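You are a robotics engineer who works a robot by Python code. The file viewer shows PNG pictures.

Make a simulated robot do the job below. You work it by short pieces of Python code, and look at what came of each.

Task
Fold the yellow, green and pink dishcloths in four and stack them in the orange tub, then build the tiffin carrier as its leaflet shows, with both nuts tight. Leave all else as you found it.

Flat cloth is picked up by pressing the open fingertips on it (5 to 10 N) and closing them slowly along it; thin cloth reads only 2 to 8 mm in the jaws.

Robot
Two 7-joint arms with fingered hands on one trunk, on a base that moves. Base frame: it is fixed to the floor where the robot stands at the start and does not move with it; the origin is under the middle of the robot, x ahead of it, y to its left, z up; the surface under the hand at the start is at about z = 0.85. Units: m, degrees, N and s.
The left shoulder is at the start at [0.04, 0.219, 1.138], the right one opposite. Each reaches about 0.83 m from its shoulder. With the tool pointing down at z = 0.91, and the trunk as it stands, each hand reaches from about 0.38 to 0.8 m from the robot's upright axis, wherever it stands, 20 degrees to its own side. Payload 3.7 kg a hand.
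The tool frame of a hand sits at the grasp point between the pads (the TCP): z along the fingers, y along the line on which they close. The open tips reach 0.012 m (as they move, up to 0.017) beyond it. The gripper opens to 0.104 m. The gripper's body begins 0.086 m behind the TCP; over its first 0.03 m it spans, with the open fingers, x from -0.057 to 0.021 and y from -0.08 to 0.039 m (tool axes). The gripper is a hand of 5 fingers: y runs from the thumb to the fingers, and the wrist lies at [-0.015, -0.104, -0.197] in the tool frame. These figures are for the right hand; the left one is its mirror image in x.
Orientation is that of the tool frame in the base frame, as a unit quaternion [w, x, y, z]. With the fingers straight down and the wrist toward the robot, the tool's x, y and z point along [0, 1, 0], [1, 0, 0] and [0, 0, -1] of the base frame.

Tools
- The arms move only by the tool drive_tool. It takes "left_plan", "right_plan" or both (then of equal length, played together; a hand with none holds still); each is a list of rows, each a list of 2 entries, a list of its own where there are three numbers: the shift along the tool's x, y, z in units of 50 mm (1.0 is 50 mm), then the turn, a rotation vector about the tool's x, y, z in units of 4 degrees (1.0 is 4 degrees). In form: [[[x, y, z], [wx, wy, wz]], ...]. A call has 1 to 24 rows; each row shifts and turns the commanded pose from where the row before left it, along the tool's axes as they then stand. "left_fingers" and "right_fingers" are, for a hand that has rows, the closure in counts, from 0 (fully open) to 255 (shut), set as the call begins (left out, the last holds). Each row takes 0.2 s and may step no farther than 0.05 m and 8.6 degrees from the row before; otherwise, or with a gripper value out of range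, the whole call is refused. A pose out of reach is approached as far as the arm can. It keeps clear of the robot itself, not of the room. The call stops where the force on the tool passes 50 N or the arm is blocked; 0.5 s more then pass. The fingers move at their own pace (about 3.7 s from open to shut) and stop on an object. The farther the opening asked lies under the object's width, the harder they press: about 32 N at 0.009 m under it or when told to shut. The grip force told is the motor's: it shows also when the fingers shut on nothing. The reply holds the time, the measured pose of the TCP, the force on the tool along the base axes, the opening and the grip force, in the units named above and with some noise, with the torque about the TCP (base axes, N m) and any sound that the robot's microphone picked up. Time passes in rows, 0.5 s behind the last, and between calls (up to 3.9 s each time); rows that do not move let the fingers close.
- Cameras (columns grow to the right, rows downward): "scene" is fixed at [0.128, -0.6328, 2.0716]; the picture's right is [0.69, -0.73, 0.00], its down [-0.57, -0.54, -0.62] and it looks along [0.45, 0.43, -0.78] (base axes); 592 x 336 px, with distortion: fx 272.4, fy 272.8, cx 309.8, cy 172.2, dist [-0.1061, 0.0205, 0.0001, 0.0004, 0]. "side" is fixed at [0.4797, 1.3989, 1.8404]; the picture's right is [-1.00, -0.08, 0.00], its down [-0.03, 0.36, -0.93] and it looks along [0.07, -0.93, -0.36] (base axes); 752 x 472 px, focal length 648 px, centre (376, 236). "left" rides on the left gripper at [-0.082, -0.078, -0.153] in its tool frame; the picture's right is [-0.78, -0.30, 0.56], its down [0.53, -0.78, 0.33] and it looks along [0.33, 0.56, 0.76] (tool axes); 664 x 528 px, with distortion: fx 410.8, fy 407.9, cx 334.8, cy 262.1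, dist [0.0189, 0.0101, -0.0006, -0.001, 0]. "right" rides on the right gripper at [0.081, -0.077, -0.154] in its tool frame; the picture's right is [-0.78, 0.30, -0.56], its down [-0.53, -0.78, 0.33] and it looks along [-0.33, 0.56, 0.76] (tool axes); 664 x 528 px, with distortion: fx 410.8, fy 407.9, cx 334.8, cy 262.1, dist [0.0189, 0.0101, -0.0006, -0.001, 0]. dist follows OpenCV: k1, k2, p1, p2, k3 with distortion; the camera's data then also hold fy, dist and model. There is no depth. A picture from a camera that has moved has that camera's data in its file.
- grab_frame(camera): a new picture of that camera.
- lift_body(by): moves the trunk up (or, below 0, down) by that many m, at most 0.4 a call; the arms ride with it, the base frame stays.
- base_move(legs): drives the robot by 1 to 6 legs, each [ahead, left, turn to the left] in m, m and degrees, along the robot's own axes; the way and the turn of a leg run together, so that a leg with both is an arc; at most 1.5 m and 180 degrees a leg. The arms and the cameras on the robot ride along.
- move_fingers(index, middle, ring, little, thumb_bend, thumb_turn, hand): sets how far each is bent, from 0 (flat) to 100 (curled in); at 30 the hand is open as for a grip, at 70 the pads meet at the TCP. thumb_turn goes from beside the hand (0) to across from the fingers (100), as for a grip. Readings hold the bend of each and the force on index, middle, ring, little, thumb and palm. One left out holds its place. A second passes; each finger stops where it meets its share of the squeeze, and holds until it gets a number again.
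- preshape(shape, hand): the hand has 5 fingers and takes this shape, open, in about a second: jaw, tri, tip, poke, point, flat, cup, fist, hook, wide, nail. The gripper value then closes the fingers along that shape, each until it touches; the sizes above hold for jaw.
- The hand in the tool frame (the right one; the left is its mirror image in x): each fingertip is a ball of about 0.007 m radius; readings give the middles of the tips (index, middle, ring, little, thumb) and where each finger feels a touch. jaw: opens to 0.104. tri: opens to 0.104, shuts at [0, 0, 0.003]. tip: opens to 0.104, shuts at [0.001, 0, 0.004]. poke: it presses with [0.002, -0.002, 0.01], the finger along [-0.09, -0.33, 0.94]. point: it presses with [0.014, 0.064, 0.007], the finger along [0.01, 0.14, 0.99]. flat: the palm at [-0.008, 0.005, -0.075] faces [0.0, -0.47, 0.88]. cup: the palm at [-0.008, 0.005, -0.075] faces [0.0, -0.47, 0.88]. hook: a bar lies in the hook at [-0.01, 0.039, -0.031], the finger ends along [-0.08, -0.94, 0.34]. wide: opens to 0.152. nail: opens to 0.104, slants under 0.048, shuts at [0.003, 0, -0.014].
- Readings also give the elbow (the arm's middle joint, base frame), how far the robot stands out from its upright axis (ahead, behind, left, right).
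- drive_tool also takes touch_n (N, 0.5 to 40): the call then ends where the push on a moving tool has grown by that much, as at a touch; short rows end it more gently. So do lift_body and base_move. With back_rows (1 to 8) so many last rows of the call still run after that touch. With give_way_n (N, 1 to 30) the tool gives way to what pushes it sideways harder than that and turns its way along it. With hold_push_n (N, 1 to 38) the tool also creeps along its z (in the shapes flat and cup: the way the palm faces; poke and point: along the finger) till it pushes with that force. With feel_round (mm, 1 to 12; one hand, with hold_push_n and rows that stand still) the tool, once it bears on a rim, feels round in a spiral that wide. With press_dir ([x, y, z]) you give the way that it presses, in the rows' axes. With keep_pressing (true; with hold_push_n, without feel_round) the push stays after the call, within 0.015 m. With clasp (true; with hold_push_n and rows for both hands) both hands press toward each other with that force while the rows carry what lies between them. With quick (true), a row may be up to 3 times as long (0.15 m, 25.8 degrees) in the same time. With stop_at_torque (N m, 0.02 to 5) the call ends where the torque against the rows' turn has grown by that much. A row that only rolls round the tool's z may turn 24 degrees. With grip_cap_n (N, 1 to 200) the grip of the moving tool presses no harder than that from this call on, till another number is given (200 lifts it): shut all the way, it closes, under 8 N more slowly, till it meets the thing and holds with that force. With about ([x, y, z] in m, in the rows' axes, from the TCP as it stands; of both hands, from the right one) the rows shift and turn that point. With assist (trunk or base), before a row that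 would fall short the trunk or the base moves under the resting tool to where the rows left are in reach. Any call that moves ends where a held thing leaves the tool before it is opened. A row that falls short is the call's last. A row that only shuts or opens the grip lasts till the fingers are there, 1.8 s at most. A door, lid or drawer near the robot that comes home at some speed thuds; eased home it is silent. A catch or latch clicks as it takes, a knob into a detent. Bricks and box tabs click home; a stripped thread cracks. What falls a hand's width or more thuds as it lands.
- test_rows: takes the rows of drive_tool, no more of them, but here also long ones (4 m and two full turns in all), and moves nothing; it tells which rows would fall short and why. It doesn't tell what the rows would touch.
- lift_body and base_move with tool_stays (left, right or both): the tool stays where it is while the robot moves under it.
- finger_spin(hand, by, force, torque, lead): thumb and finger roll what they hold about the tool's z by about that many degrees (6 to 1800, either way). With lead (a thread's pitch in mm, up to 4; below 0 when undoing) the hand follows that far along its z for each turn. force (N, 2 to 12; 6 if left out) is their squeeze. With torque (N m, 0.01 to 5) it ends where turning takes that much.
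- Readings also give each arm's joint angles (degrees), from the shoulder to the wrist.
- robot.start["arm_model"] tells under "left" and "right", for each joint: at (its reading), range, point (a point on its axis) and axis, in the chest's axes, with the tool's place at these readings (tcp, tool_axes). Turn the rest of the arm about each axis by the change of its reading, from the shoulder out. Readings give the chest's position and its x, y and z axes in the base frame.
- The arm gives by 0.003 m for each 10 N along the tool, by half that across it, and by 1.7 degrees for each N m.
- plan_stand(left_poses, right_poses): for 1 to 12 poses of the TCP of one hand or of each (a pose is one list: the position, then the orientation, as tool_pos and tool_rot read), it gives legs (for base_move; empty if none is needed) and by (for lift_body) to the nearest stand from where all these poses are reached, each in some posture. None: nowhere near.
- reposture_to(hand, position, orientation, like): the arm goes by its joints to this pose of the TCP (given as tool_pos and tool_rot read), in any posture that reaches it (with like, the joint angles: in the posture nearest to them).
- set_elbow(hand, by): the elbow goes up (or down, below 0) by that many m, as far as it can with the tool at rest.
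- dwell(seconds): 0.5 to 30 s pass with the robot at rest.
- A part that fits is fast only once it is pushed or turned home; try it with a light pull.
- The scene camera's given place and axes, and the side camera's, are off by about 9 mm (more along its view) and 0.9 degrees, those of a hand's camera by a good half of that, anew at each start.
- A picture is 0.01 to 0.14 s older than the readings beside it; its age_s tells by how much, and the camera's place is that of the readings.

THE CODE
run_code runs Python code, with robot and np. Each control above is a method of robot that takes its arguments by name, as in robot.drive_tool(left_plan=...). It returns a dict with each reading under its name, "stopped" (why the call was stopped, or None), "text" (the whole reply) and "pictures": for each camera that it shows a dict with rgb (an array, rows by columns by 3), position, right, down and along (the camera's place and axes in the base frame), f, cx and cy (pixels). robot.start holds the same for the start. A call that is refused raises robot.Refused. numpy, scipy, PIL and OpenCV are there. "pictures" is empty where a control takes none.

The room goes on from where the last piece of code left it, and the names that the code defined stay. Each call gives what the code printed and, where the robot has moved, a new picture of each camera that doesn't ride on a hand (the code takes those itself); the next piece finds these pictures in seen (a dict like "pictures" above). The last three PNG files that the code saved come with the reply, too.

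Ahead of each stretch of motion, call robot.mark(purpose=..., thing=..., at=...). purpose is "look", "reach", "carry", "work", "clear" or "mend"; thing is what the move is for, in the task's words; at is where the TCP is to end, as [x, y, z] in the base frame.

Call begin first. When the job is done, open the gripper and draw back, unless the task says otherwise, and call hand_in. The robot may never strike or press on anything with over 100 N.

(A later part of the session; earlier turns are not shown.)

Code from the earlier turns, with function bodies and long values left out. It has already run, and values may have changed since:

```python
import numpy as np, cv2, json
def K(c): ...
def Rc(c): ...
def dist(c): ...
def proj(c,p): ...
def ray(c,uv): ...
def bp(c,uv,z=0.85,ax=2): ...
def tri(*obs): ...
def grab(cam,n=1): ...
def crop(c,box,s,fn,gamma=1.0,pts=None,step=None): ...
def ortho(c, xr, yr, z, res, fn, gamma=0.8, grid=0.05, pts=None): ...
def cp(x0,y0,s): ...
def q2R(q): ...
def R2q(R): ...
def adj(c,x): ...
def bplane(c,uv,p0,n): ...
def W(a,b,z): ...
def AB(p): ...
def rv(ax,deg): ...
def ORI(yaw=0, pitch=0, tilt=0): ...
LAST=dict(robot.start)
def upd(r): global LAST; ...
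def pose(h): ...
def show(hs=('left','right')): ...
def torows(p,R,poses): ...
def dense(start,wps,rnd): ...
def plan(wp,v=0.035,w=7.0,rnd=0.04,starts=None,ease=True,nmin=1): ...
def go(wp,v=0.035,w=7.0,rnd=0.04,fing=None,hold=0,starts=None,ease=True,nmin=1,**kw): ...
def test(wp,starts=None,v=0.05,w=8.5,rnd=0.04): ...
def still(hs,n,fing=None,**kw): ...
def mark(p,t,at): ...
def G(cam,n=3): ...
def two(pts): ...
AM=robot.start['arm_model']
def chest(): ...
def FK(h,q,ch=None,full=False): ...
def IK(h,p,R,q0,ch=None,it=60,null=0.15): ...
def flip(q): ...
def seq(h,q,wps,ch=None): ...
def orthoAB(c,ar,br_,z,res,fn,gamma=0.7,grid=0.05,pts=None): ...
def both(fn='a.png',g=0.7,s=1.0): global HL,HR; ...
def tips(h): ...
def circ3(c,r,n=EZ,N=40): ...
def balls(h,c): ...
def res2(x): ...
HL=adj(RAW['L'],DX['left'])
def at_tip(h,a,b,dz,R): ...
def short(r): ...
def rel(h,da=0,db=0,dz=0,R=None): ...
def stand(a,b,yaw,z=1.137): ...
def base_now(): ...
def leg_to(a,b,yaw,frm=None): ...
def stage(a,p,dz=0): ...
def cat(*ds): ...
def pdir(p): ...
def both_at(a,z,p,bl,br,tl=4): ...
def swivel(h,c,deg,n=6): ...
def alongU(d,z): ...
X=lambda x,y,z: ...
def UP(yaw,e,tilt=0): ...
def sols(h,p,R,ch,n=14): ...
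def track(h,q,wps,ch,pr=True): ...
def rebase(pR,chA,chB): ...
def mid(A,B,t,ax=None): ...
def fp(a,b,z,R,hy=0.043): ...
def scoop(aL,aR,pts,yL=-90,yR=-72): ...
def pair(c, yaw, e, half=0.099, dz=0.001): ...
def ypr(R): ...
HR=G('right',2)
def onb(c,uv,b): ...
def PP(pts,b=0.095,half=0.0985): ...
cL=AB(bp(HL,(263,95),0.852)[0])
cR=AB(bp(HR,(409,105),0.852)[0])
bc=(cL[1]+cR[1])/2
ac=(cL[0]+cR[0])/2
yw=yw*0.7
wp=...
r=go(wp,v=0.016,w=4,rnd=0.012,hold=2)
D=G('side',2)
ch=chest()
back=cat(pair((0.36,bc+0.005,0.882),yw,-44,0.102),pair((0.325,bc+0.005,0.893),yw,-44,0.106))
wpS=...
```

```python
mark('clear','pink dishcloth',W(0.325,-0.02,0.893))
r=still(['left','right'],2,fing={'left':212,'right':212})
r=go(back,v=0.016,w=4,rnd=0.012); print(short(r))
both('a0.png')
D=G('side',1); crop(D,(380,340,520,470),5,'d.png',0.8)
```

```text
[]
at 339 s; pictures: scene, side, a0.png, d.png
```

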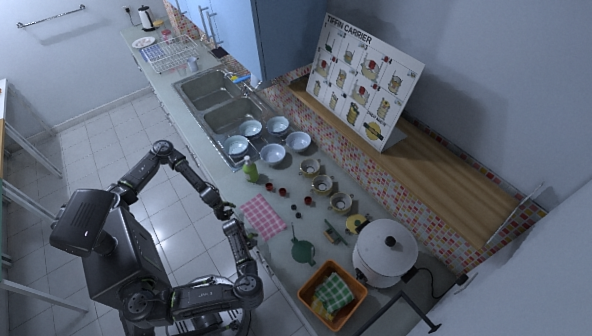

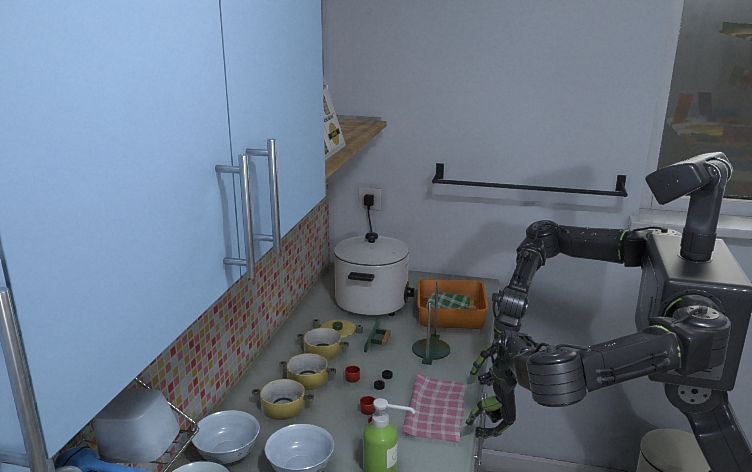

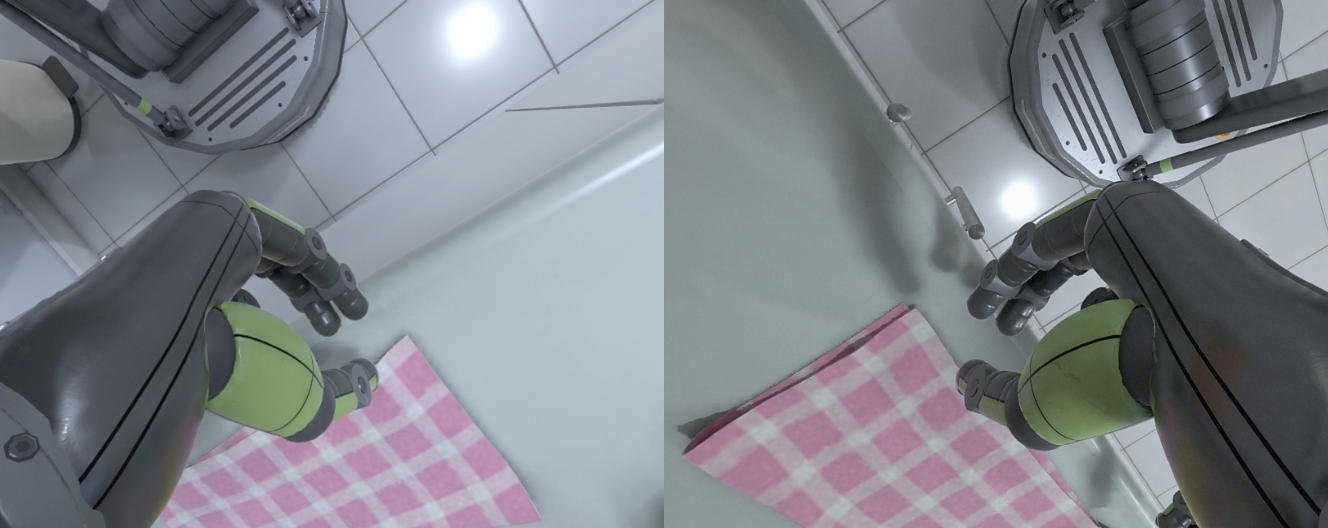

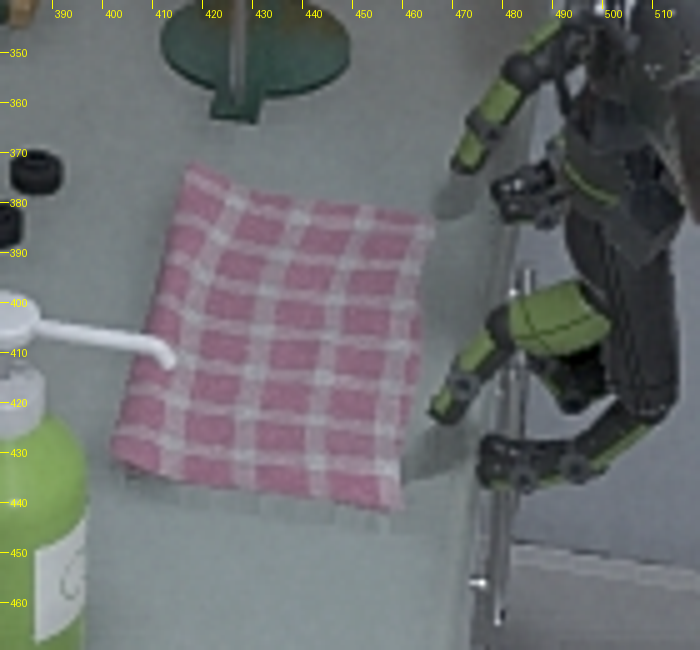

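```python
print(AB(bp(HL,(407,335),0.855)[0]),AB(bp(HL,(541,520),0.857)[0]),AB(bp(HR,(252,308),0.856)[0]),AB(bp(HR,(19,456),0.86)[0]))
wp={h:wpS[h][2:] for h in wpS}
wp['right'][2]=(W(0.426,0.122,0.895),ORI(88,0)); wp['right'][3]=(W(0.426,0.122,0.866),ORI(88,0))
mark('reach','pink dishcloth',W(0.426,0.122,0.86))
r=go(wp,v=0.035,w=8,rnd=0.03,fing={'right':125,'left':0}); print(short(r)); show()
assert not short(r) and not r['stopped']
mark('work','pink dishcloth (swing its end over the edge)',W(0.404,0.096,0.86))
r=go(dict(right=[rel('right',0,0,-0.004)]),hold=1,hold_push_n=6); show('right')
z=pose('right')[0][2]
r=go(dict(right=[(W(0.404,0.096,z),ORI(42,0))]),v=0.01,w=5,hold_push_n=6); print(short(r)); show('right')
S=G('scene',2); orthoAB(S,(0.2,0.62),(-0.15,0.3),0.853,0.0008,'s0.png')
mark('reach','pink dishcloth',W(0.267,-0.043,0.854))
wp=dict(right=[(W(0.401,0.093,0.89),ORI(42,2)),(W(0.30,-0.01,0.93),ORI(45,35)),(W(0.258,-0.052,0.895),ORI(46,56)),(W(0.267,-0.043,0.854),ORI(46,63))])
r=go(wp,v=0.03,w=7,rnd=0.025); print(short(r)); show('right')
HR=G('right',2); S=G('scene',3); D=G('side',3)
crop(HR,(130,200,430,480),3.2,'r.png',0.7)
orthoAB(S,(0.2,0.62),(-0.15,0.3),0.853,0.0006,'s.png')
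```

```text
[0.3498 0.2053 0.855 ] [0.4938 0.2072 0.857 ] [ 0.3584 -0.0385  0.856 ] [ 0.4981 -0.0405  0.86  ]
[]
t 344.7 stopped: None base [-0.1293, 0.0612, -10.2] chest z 1.2246
  left xyz [0.3905 0.29   1.1197] abz [0.3385 0.3493 1.1197] F [-0.1, 0.0, -0.1] T [0.01, -0.01, 0.01] open 0.0954 grip 0.0 ff [0.0, 0.0, 0.1, 0.0, 0.0, 0.1] 
     q [105.9, 76.0, -93.2, 101.4, 113.7, -62.6, -26.2] elbow [0.094, 0.5531, 1.251]
  right xyz [0.4407 0.0505 0.8668] abz [0.4267 0.1211 0.8668] F [0.4, 0.4, -0.1] T [-0.06, 0.04, 0.03] open 0.0519 grip 0.2 ff [0.0, 0.0, 0.0, 0.0, 0.0, 0.0] 
     q [69.1, -1.9, -77.2, 38.5, 98.1, -59.5, -60.0] elbow [0.172, -0.1829, 1.1171]
t 345.9 stopped: None base [-0.1293, 0.0612, -10.2] chest z 1.2246
  right xyz [0.4407 0.0518 0.8602] abz [0.4265 0.1223 0.8602] F [-0.1, -0.6, 4.4] T [-0.07, 0.0, 0.02] open 0.0524 grip 0.1 ff [0.1, 0.1, 0.0, 0.0, 0.0, 0.0] 
     q [68.4, -2.6, -76.9, 37.2, 98.0, -58.9, -60.7] elbow [0.171, -0.179, 1.113]
[]
t 348.9 stopped: None base [-0.1293, 0.0612, -10.2] chest z 1.2246
  right xyz [0.415  0.0294 0.8601] abz [0.4048 0.0961 0.8601] F [1.3, 0.2, 6.2] T [-0.05, 0.03, 0.02] open 0.053 grip 0.0 ff [0.0, 0.0, 0.0, 0.0, 0.0, 0.0] 
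     q [67.0, 13.5, -87.1, 77.0, 51.4, -48.8, 28.9] elbow [0.149, -0.265, 1.104]
[]
t 353.4 stopped: None base [-0.1293, 0.0612, -10.2] chest z 1.2249
  right xyz [ 0.2557 -0.0862  0.8495] abz [ 0.2663 -0.0437  0.8495] F [0.0, 0.1, 0.1] T [-0.04, 0.03, -0.03] open 0.053 grip 0.1 ff [0.1, 0.1, 0.1, 0.0, 0.0, 0.1] 
     q [-11.4, 26.6, -21.9, 95.8, -24.6, 34.2, 43.9] elbow [-0.1879, -0.2878, 0.9411]
at 357 s; pictures: scene, side, s0.png, r.png, s.png
```

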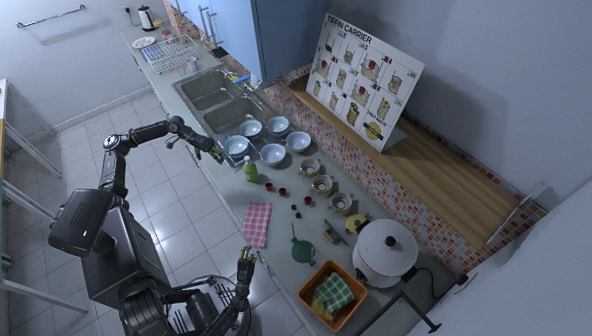

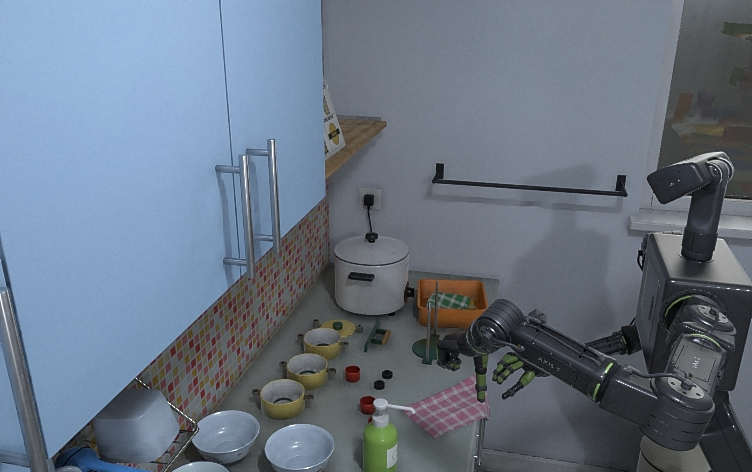

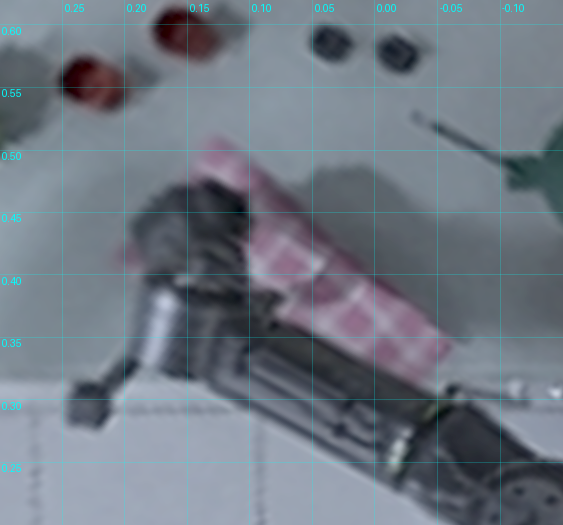

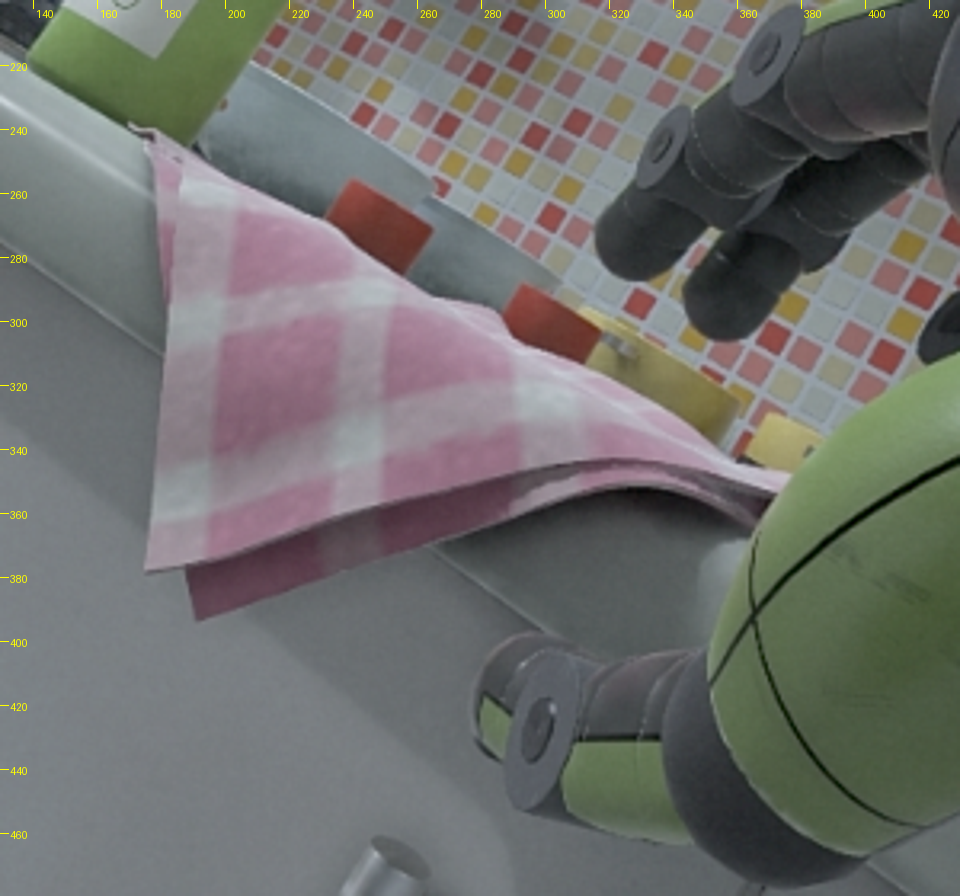

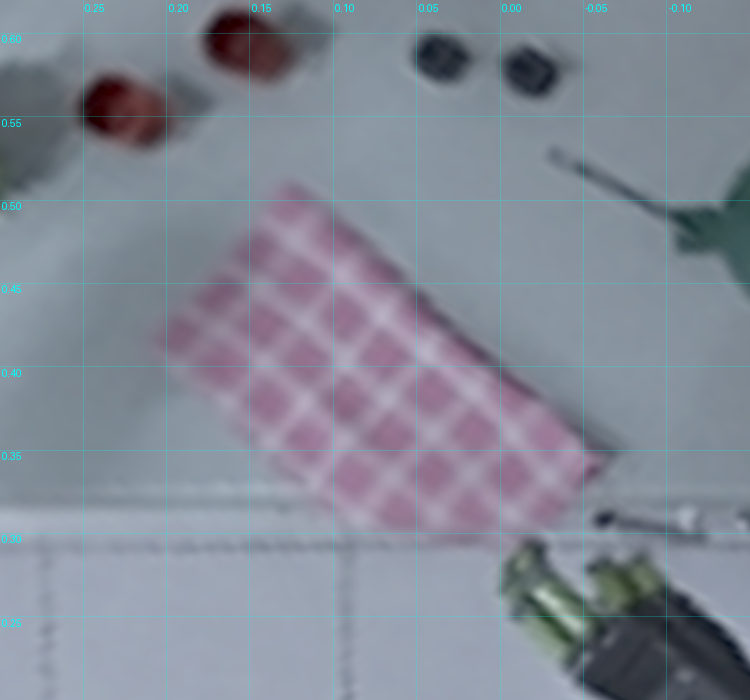

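```python
R=ORI(47,73)
r=go(dict(right=[(W(0.282,-0.029,0.845),ORI(47,70)),(W(0.3035,-0.007,0.845),R)]),v=0.015,w=5,rnd=0.01,fing={'right':105})
r=go(dict(right=[(W(0.302,-0.0085,0.884),R),(W(0.3125,0.003,0.8855),R)]),v=0.01,rnd=0.003,fing={'right':175}); show('right')
HR=G('right',1); crop(HR,(130,200,430,480),3,'r0.png',0.7)
```

```text
t 362.3 stopped: None base [-0.1293, 0.0612, -10.2] chest z 1.2249
  right xyz [ 0.3096 -0.0477  0.8854] abz [0.3132 0.003  0.8854] F [-0.2, 0.1, -0.1] T [-0.02, 0.03, -0.05] open 0.0331 grip 0.0 ff [0.1, 0.1, 0.0, 0.1, 0.1, 0.0] 
     q [-2.1, 17.5, -23.7, 87.5, -23.4, 40.2, 40.8] elbow [-0.134, -0.2491, 0.92]
at 363 s; pictures: scene, side, r0.png
```

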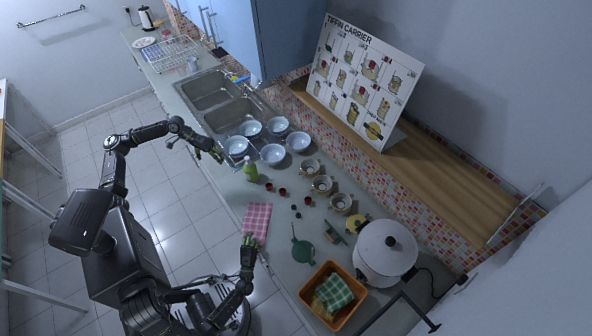

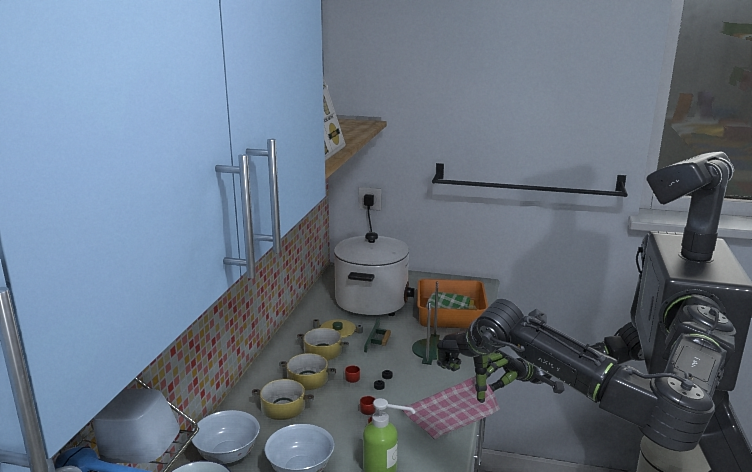

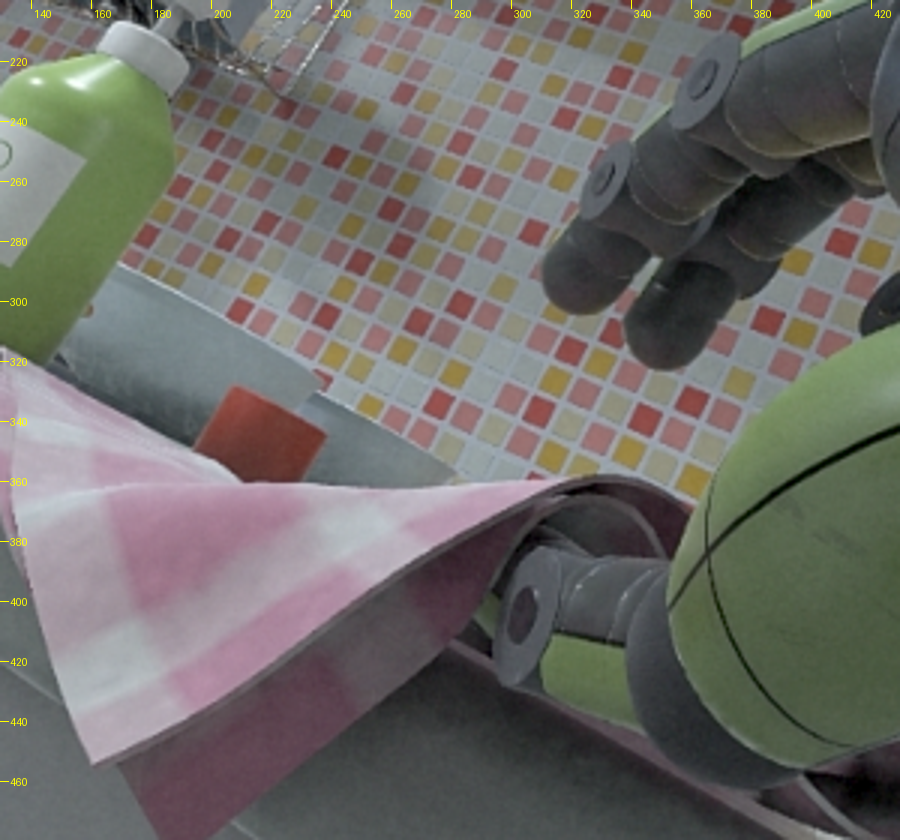

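```python
r=go(dict(right=[(W(0.3125,0.003,0.877),R)]),v=0.002,fing={'right':255},grip_cap_n=16,hold=3); show('right')
HR=G('right',1); crop(HR,(130,200,430,480),2.5,'r0.png',0.7)
mark('carry','pink dishcloth',X(0.385,-0.495,1.07))
wp=dict(right=[(W(0.335,0.027,0.97),ORI(46,55)),(W(0.37,0.045,1.12),ORI(36,22)),(W(0.345,-0.06,1.155),ORI(22,8)),(X(0.236,-0.34,1.15),ORI(14,0)),(X(0.232,-0.492,1.135),ORI(14,0))])
r=go(wp,v=0.028,w=7,rnd=0.04,hold=2); print(short(r)); show('right')
assert not short(r) and not r['stopped']
D=G('side',1); crop(D,(440,215,540,330),6,'d0.png',0.7); HR=G('right',1); crop(HR,(0,200,450,528),2,'r.png',0.65)
```

```text
t 368.7 stopped: None base [-0.1293, 0.0612, -10.2] chest z 1.2249
  right xyz [ 0.3082 -0.048   0.8773] abz [0.3119 0.0024 0.8773] F [-0.1, 0.3, 0.1] T [-0.02, 0.04, -0.06] open 0.0 grip 16.5 ff [0.1, 0.0, 0.0, 0.1, 0.0, 0.0] 
     q [-2.1, 17.0, -23.6, 85.7, -23.2, 41.7, 40.0] elbow [-0.134, -0.246, 0.919]
[]
t 376.7 stopped: None base [-0.1293, 0.0612, -10.2] chest z 1.2253
  right xyz [ 0.2319 -0.4906  1.1364] abz [ 0.3081 -0.4467  1.1364] F [0.3, 0.4, -0.1] T [-0.06, 0.03, -0.01] open 0.0 grip 16.1 ff [0.0, 0.0, 0.0, 0.1, 0.0, 0.0] 
     q [83.9, 86.8, -63.1, 93.9, 95.4, -74.0, -7.5] elbow [-0.145, -0.4789, 1.2309]
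at 378 s; pictures: scene, side, r0.png, d0.png, r.png
```

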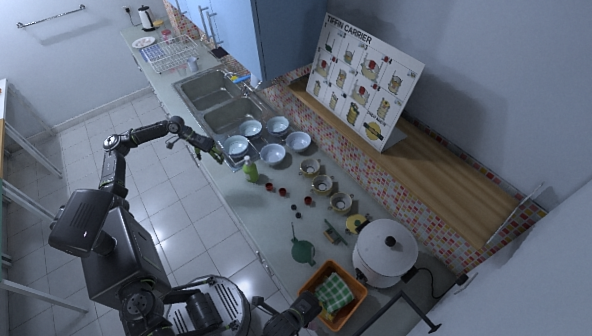

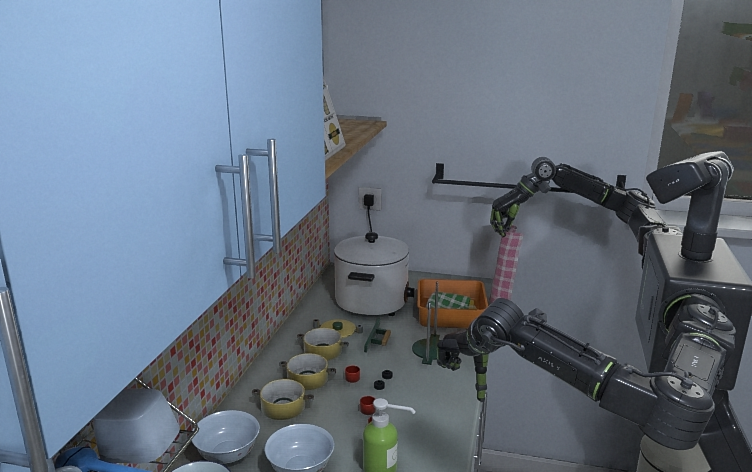

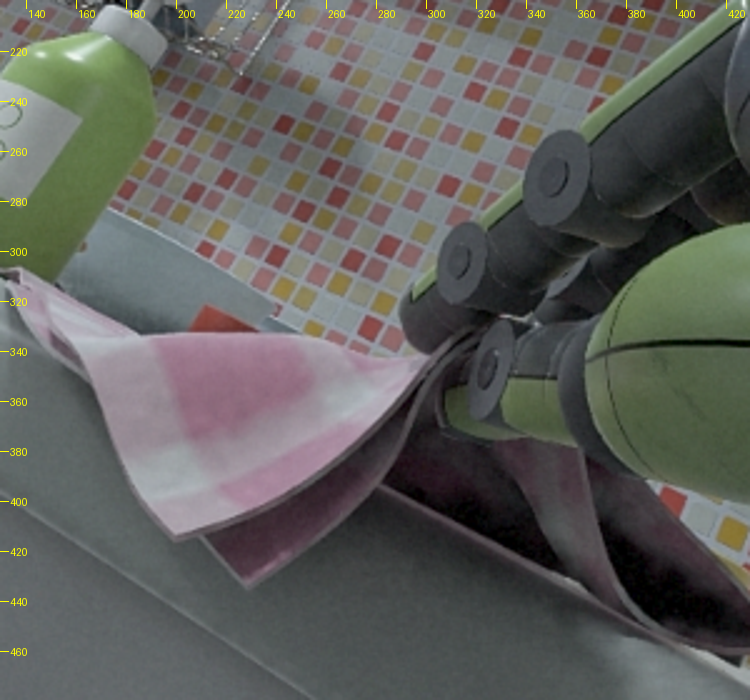

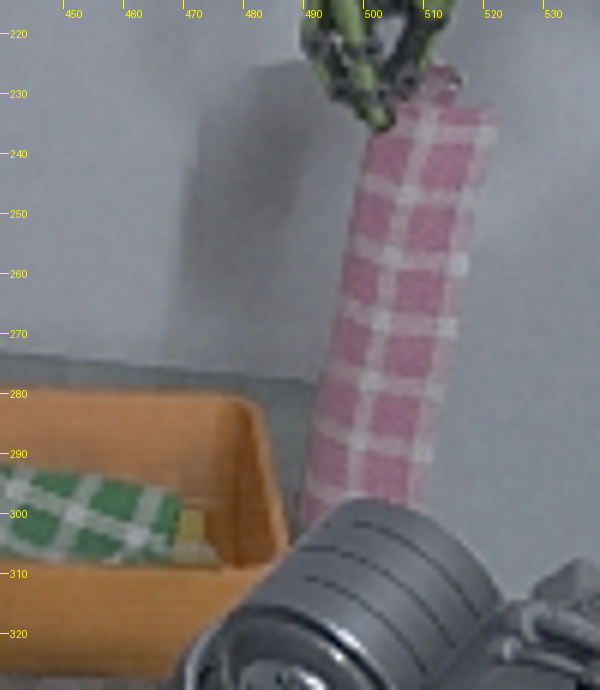

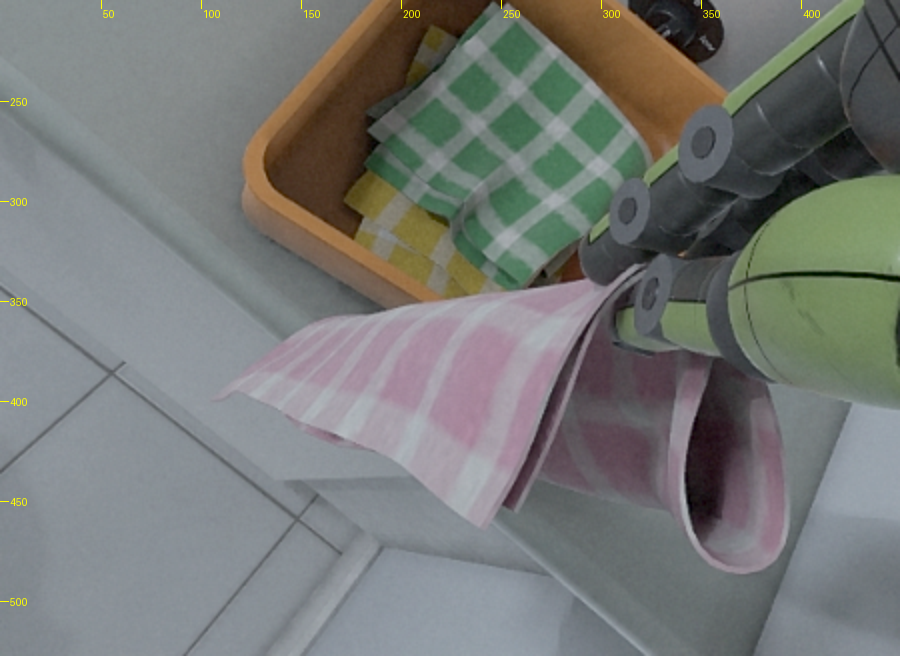

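```python
mark('work','pink dishcloth (second fold into the tub)',X(0.385,-0.495,1.07))
wp=dict(right=[(X(0.285,-0.493,1.107),ORI(13,-5)),(X(0.385,-0.495,1.07),ORI(11,-8))])
r=go(wp,v=0.02,w=4,rnd=0.03,hold=1); print(short(r)); show('right')
HR=G('right',1); S=G('scene',2); D=G('side',2)
crop(HR,(0,200,450,528),2.4,'r.png',0.65); crop(D,(405,215,515,330),7,'d.png',0.7); crop(S,(285,250,385,336),8,'s.png',0.7)
```

```text
[]
t 380.8 stopped: None base [-0.1293, 0.0612, -10.2] chest z 1.2257
  right xyz [ 0.3856 -0.4945  1.0705] abz [ 0.4604 -0.4257  1.0705] F [0.2, 0.4, -0.2] T [-0.06, 0.02, -0.01] open 0.0 grip 15.9 ff [0.0, 0.1, 0.1, 0.0, 0.1, 0.0] 
     q [86.2, 54.2, -69.2, 55.1, 84.4, -74.5, -12.8] elbow [0.029, -0.4389, 1.2201]
at 383 s; pictures: scene, side, r.png, d.png, s.png
```

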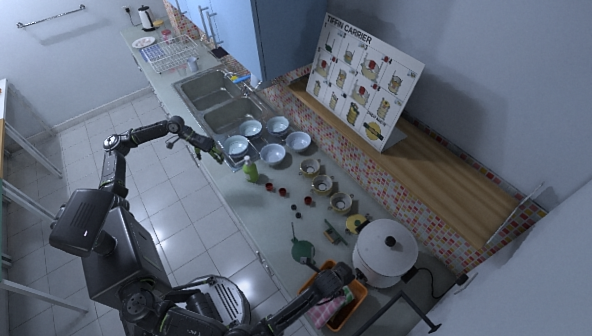

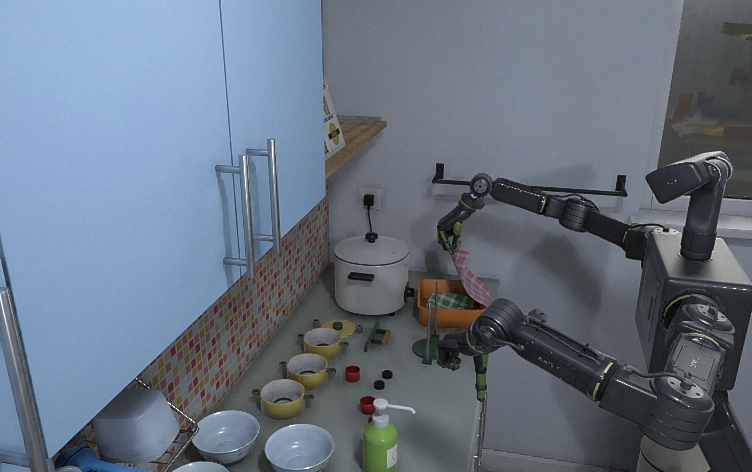

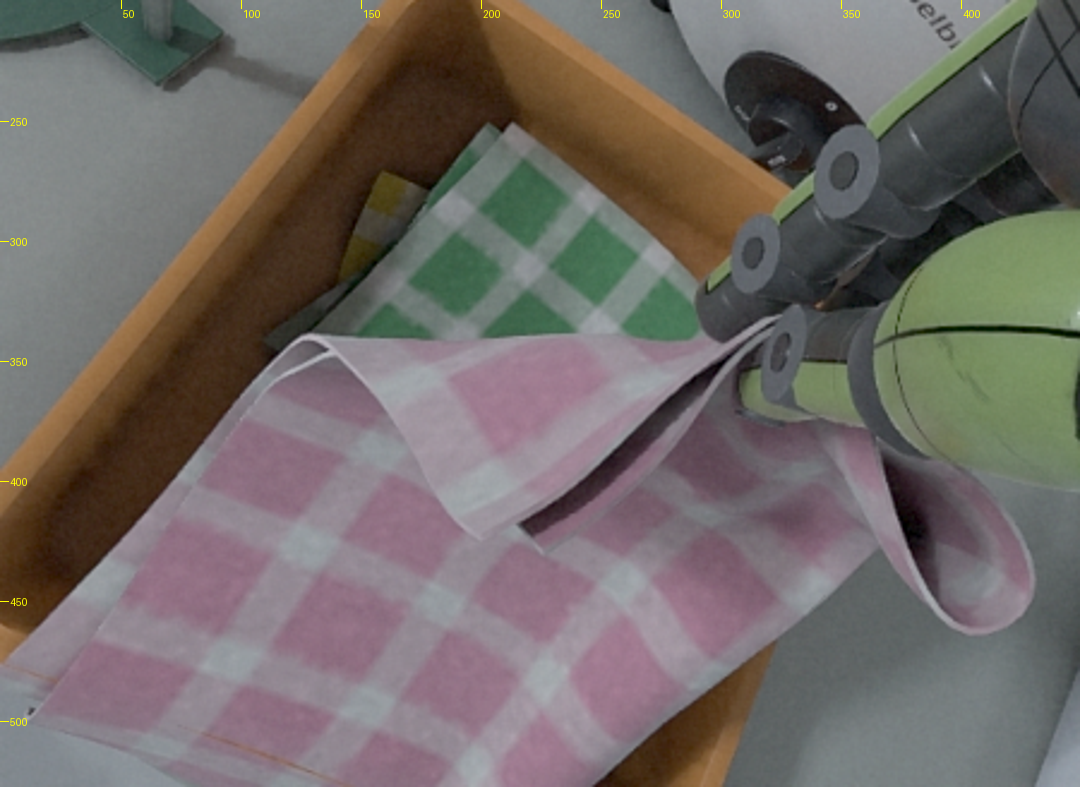

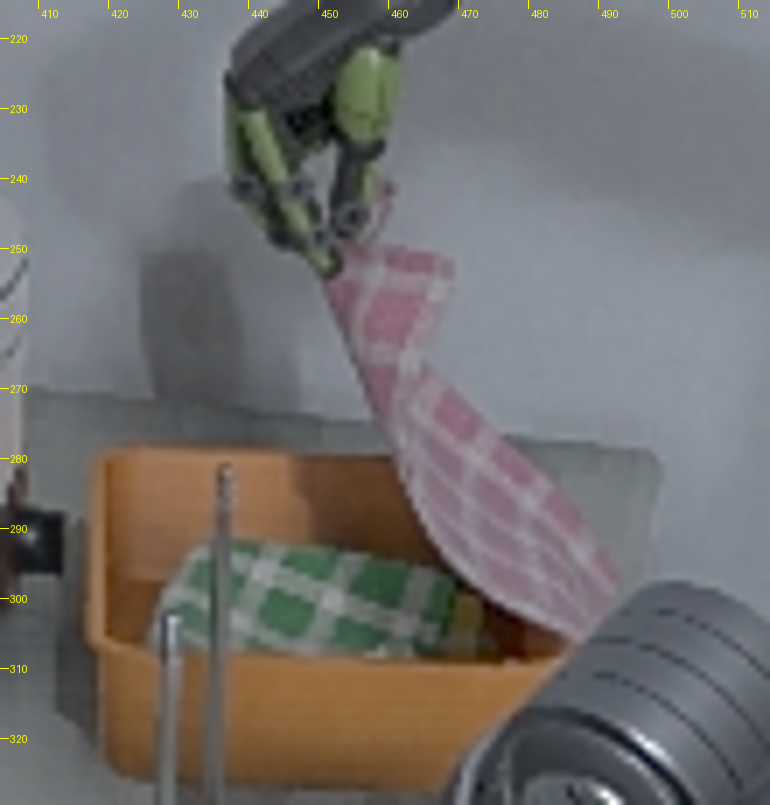

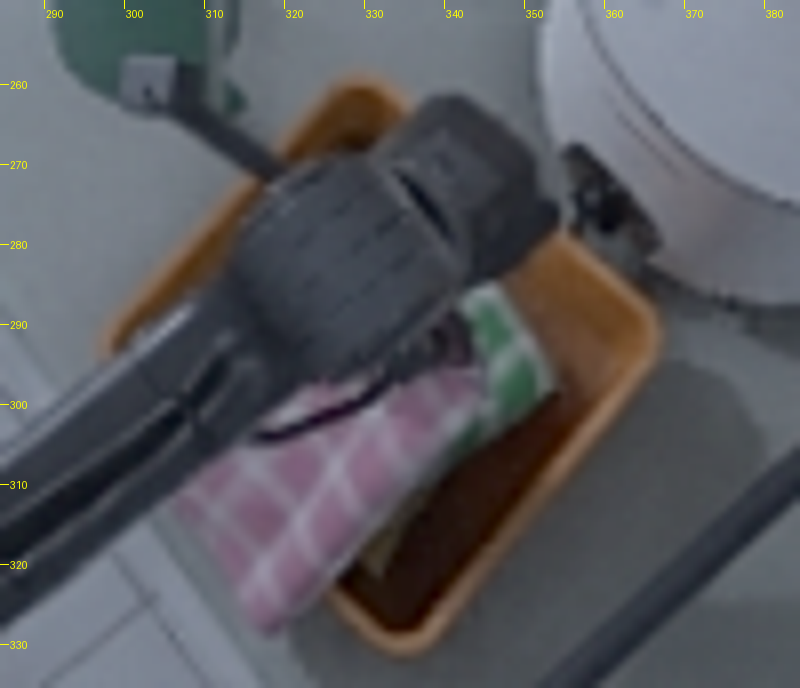

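```python
wp=dict(right=[(X(0.436,-0.497,1.056),ORI(10,0))])
r=go(wp,v=0.011,w=3,hold=2); print(short(r)); show('right')
HR=G('right',1); S=G('scene',2); D=G('side',2)
crop(HR,(0,200,450,528),2.4,'r.png',0.65); crop(D,(405,215,515,330),7,'d.png',0.7); crop(S,(285,250,385,336),8,'s.png',0.7)
```

```text
[]
t 386.7 stopped: None base [-0.1293, 0.0612, -10.2] chest z 1.2246
  right xyz [ 0.4355 -0.4974  1.0563] abz [ 0.5102 -0.4205  1.0563] F [0.2, 0.2, -0.1] T [-0.04, 0.02, -0.01] open 0.0 grip 16.3 ff [0.0, 0.0, 0.0, 0.0, 0.0, 0.0] 
     q [85.4, 49.4, -71.2, 47.2, 86.7, -63.2, -16.1] elbow [0.0519, -0.4251, 1.214]
at 389 s; pictures: scene, side, r.png, d.png, s.png
```

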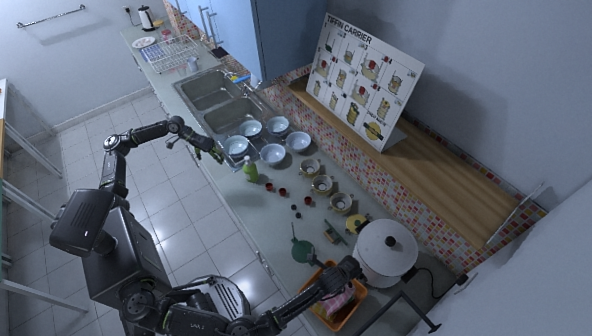

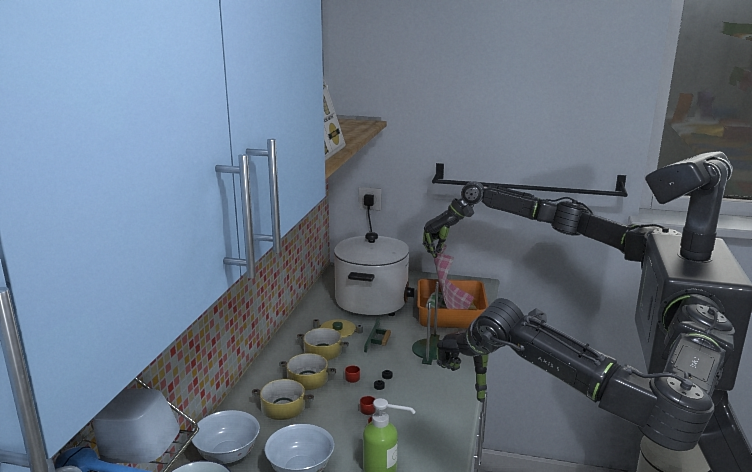

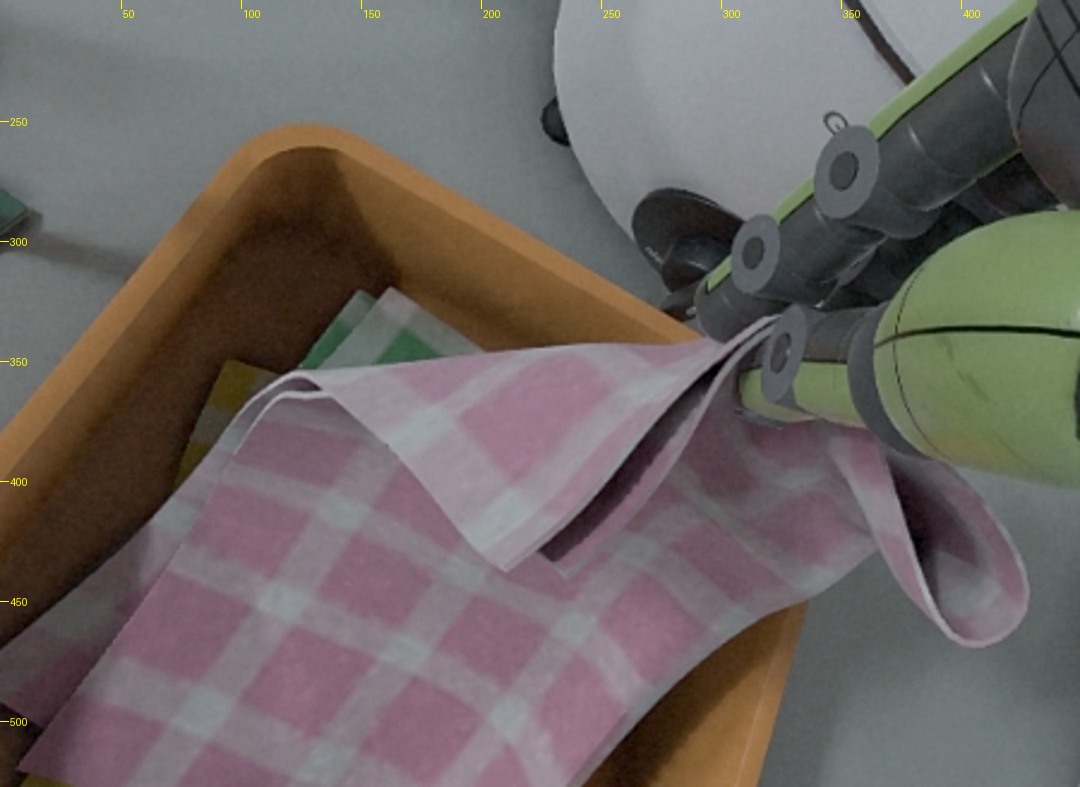

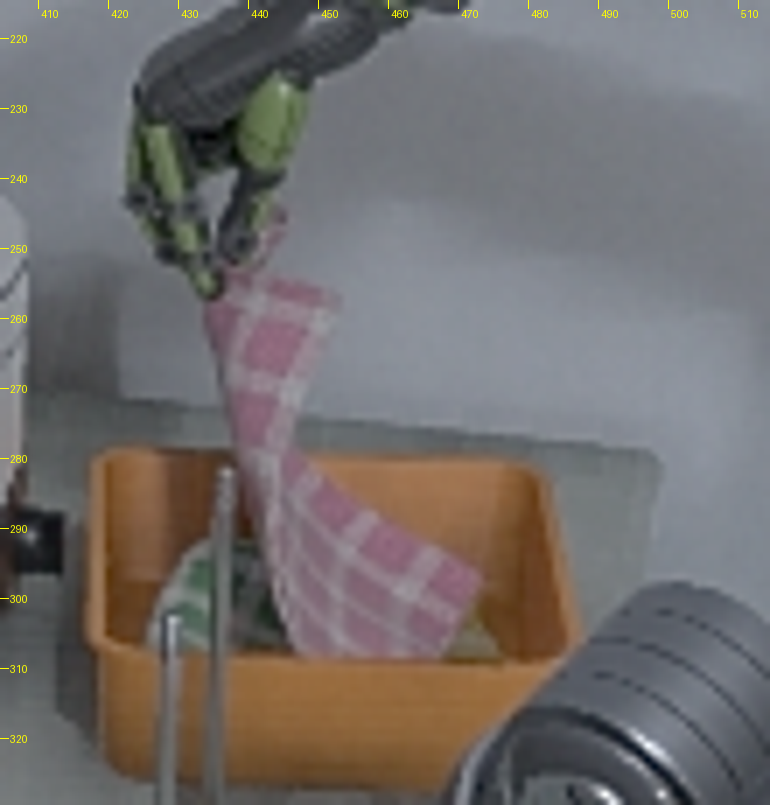

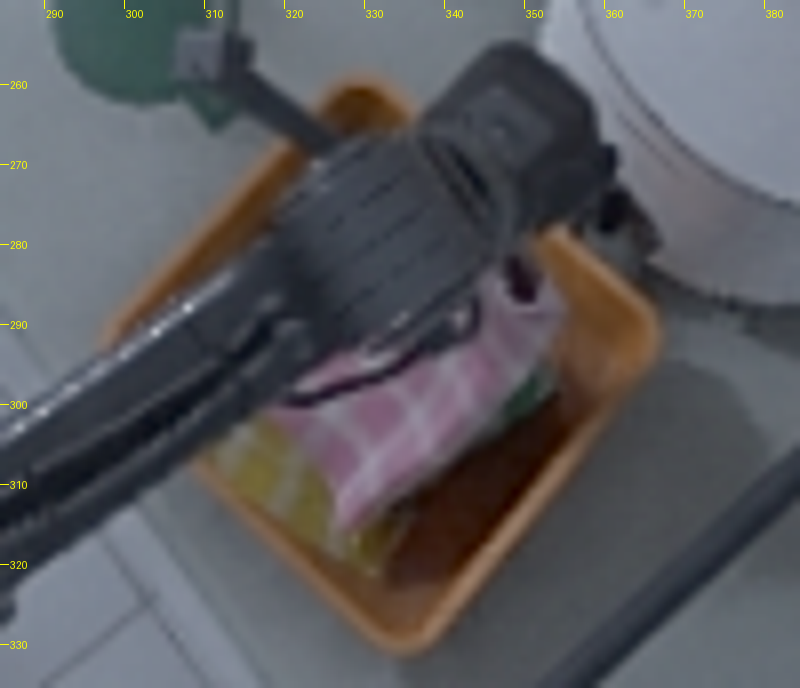

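```python
print([np.round(bp(HR,uv,z)[0],3) for uv,z in [((7,519),0.872),((-5,484),0.868),((95,392),0.9),((60,440),0.88)]])
print(tri((S,(327,316)),(D,(473.5,298))))
print([np.round(bp(S,uv,z)[0],3) for uv,z in [((327,316),0.895),((317.5,300),0.88),((345,301),0.93)]])
```

```text
[array([ 0.324, -0.436,  0.872]), array([ 0.337, -0.419,  0.868]), array([ 0.397, -0.434,  0.9  ]), array([ 0.368, -0.434,  0.88 ])]
(array([ 0.306 , -0.5383,  0.8837]), array([0.0002, 0.0002]))
[array([ 0.304, -0.539,  0.895]), array([ 0.326, -0.467,  0.88 ]), array([ 0.389, -0.557,  0.93 ])]
at 389 s; pictures: none, as the robot has not moved
```

```python
wp=dict(right=[(X(0.444,-0.507,1.018),ORI(2,12)),(X(0.437,-0.506,0.985),ORI(0,16)),(X(0.405,-0.501,0.955),ORI(0,16)),(X(0.374,-0.495,0.936),ORI(0,14))])
r=go(wp,v=0.013,w=3,rnd=0.015,hold=1); print(short(r)); show('right')
HR=G('right',1); S=G('scene',2); D=G('side',2)
crop(HR,(0,150,500,528),2.2,'r.png',0.65); crop(D,(405,245,505,330),8,'d.png',0.7); crop(S,(285,250,385,336),9,'s.png',0.7)
```

```text
[]
t 394.2 stopped: None base [-0.1293, 0.0612, -10.2] chest z 1.2248
  right xyz [ 0.3739 -0.4941  0.9357] abz [ 0.4488 -0.4272  0.9357] F [0.3, 0.1, 0.2] T [-0.03, 0.05, 0.01] open 0.0 grip 16.2 ff [0.0, 0.1, 0.0, 0.1, 0.1, 0.0] 
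     q [59.8, 69.7, -72.0, 80.9, 65.5, -28.1, 20.8] elbow [-0.0639, -0.4669, 1.1661]
at 396 s; pictures: scene, side, r.png, d.png, s.png
```

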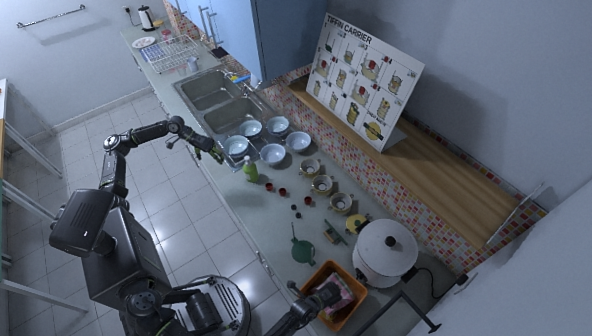

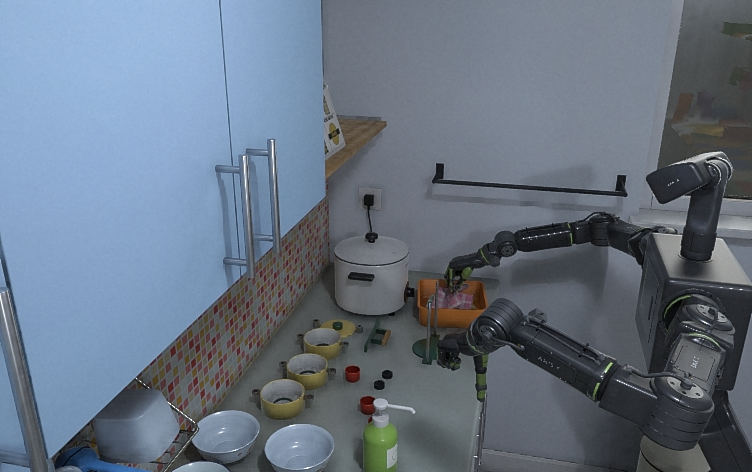

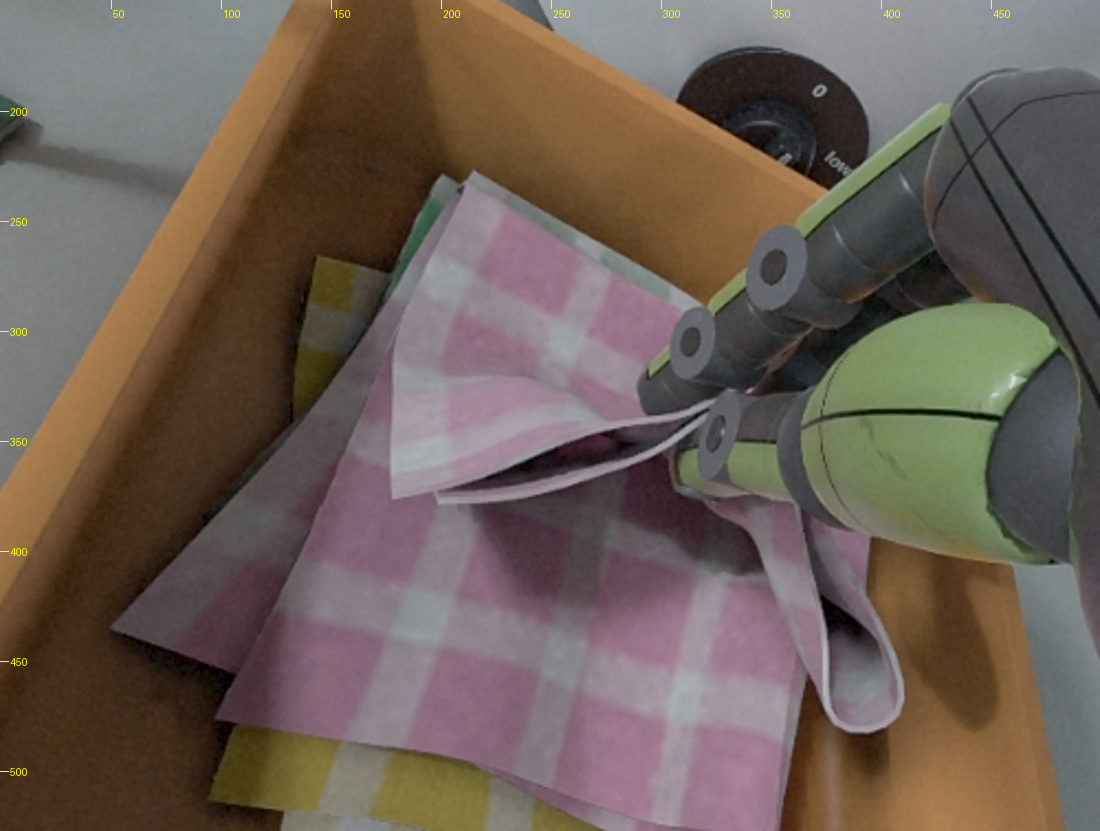

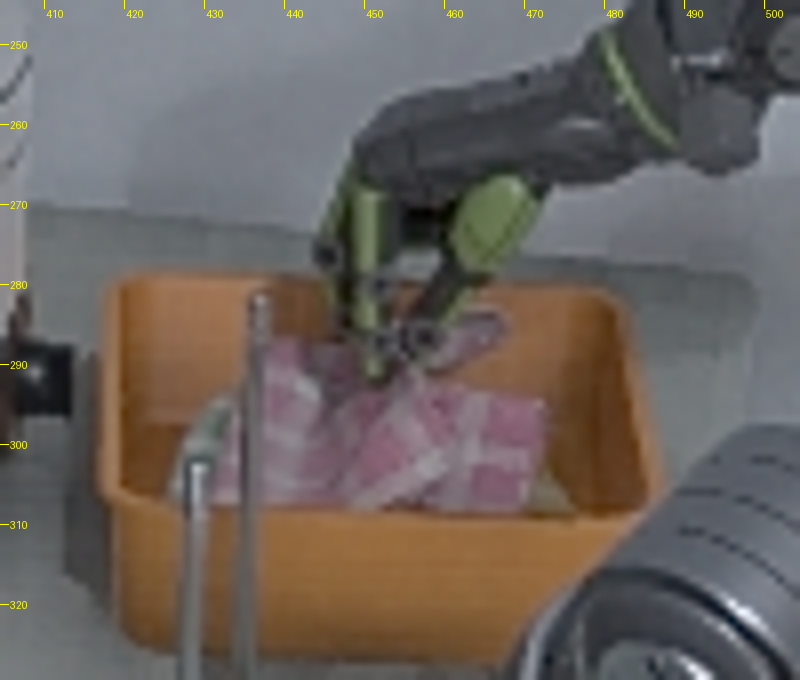

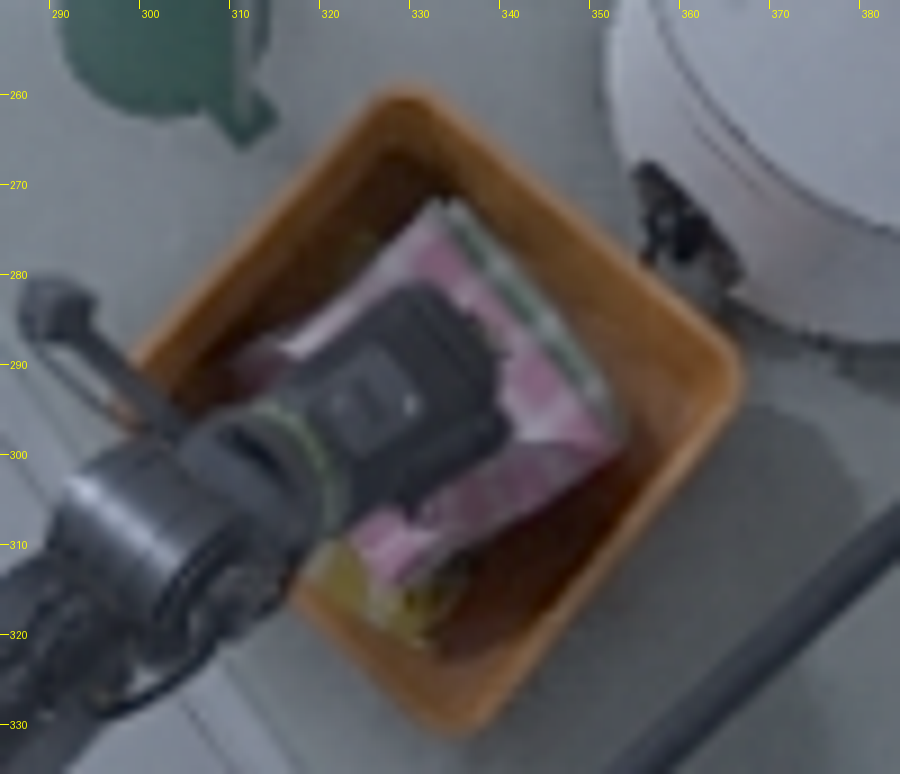

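```python
r=go(dict(right=[(X(0.347,-0.485,0.919),ORI(0,14))]),v=0.01,hold=1); show('right')
HR0=G('right',1); crop(HR0,(0,150,500,528),2,'r0.png',0.65)
```

```text
t 399.7 stopped: None base [-0.1293, 0.0612, -10.2] chest z 1.2248
  right xyz [ 0.347  -0.4852  0.9194] abz [ 0.4208 -0.4227  0.9194] F [0.3, 0.3, 0.0] T [-0.06, 0.03, -0.02] open 0.0 grip 16.3 ff [0.0, 0.0, 0.0, 0.0, 0.0, 0.1] 
     q [55.5, 73.4, -71.9, 87.1, 58.1, -26.2, 29.0] elbow [-0.0861, -0.471, 1.1691]
at 400 s; pictures: scene, side, r0.png
```

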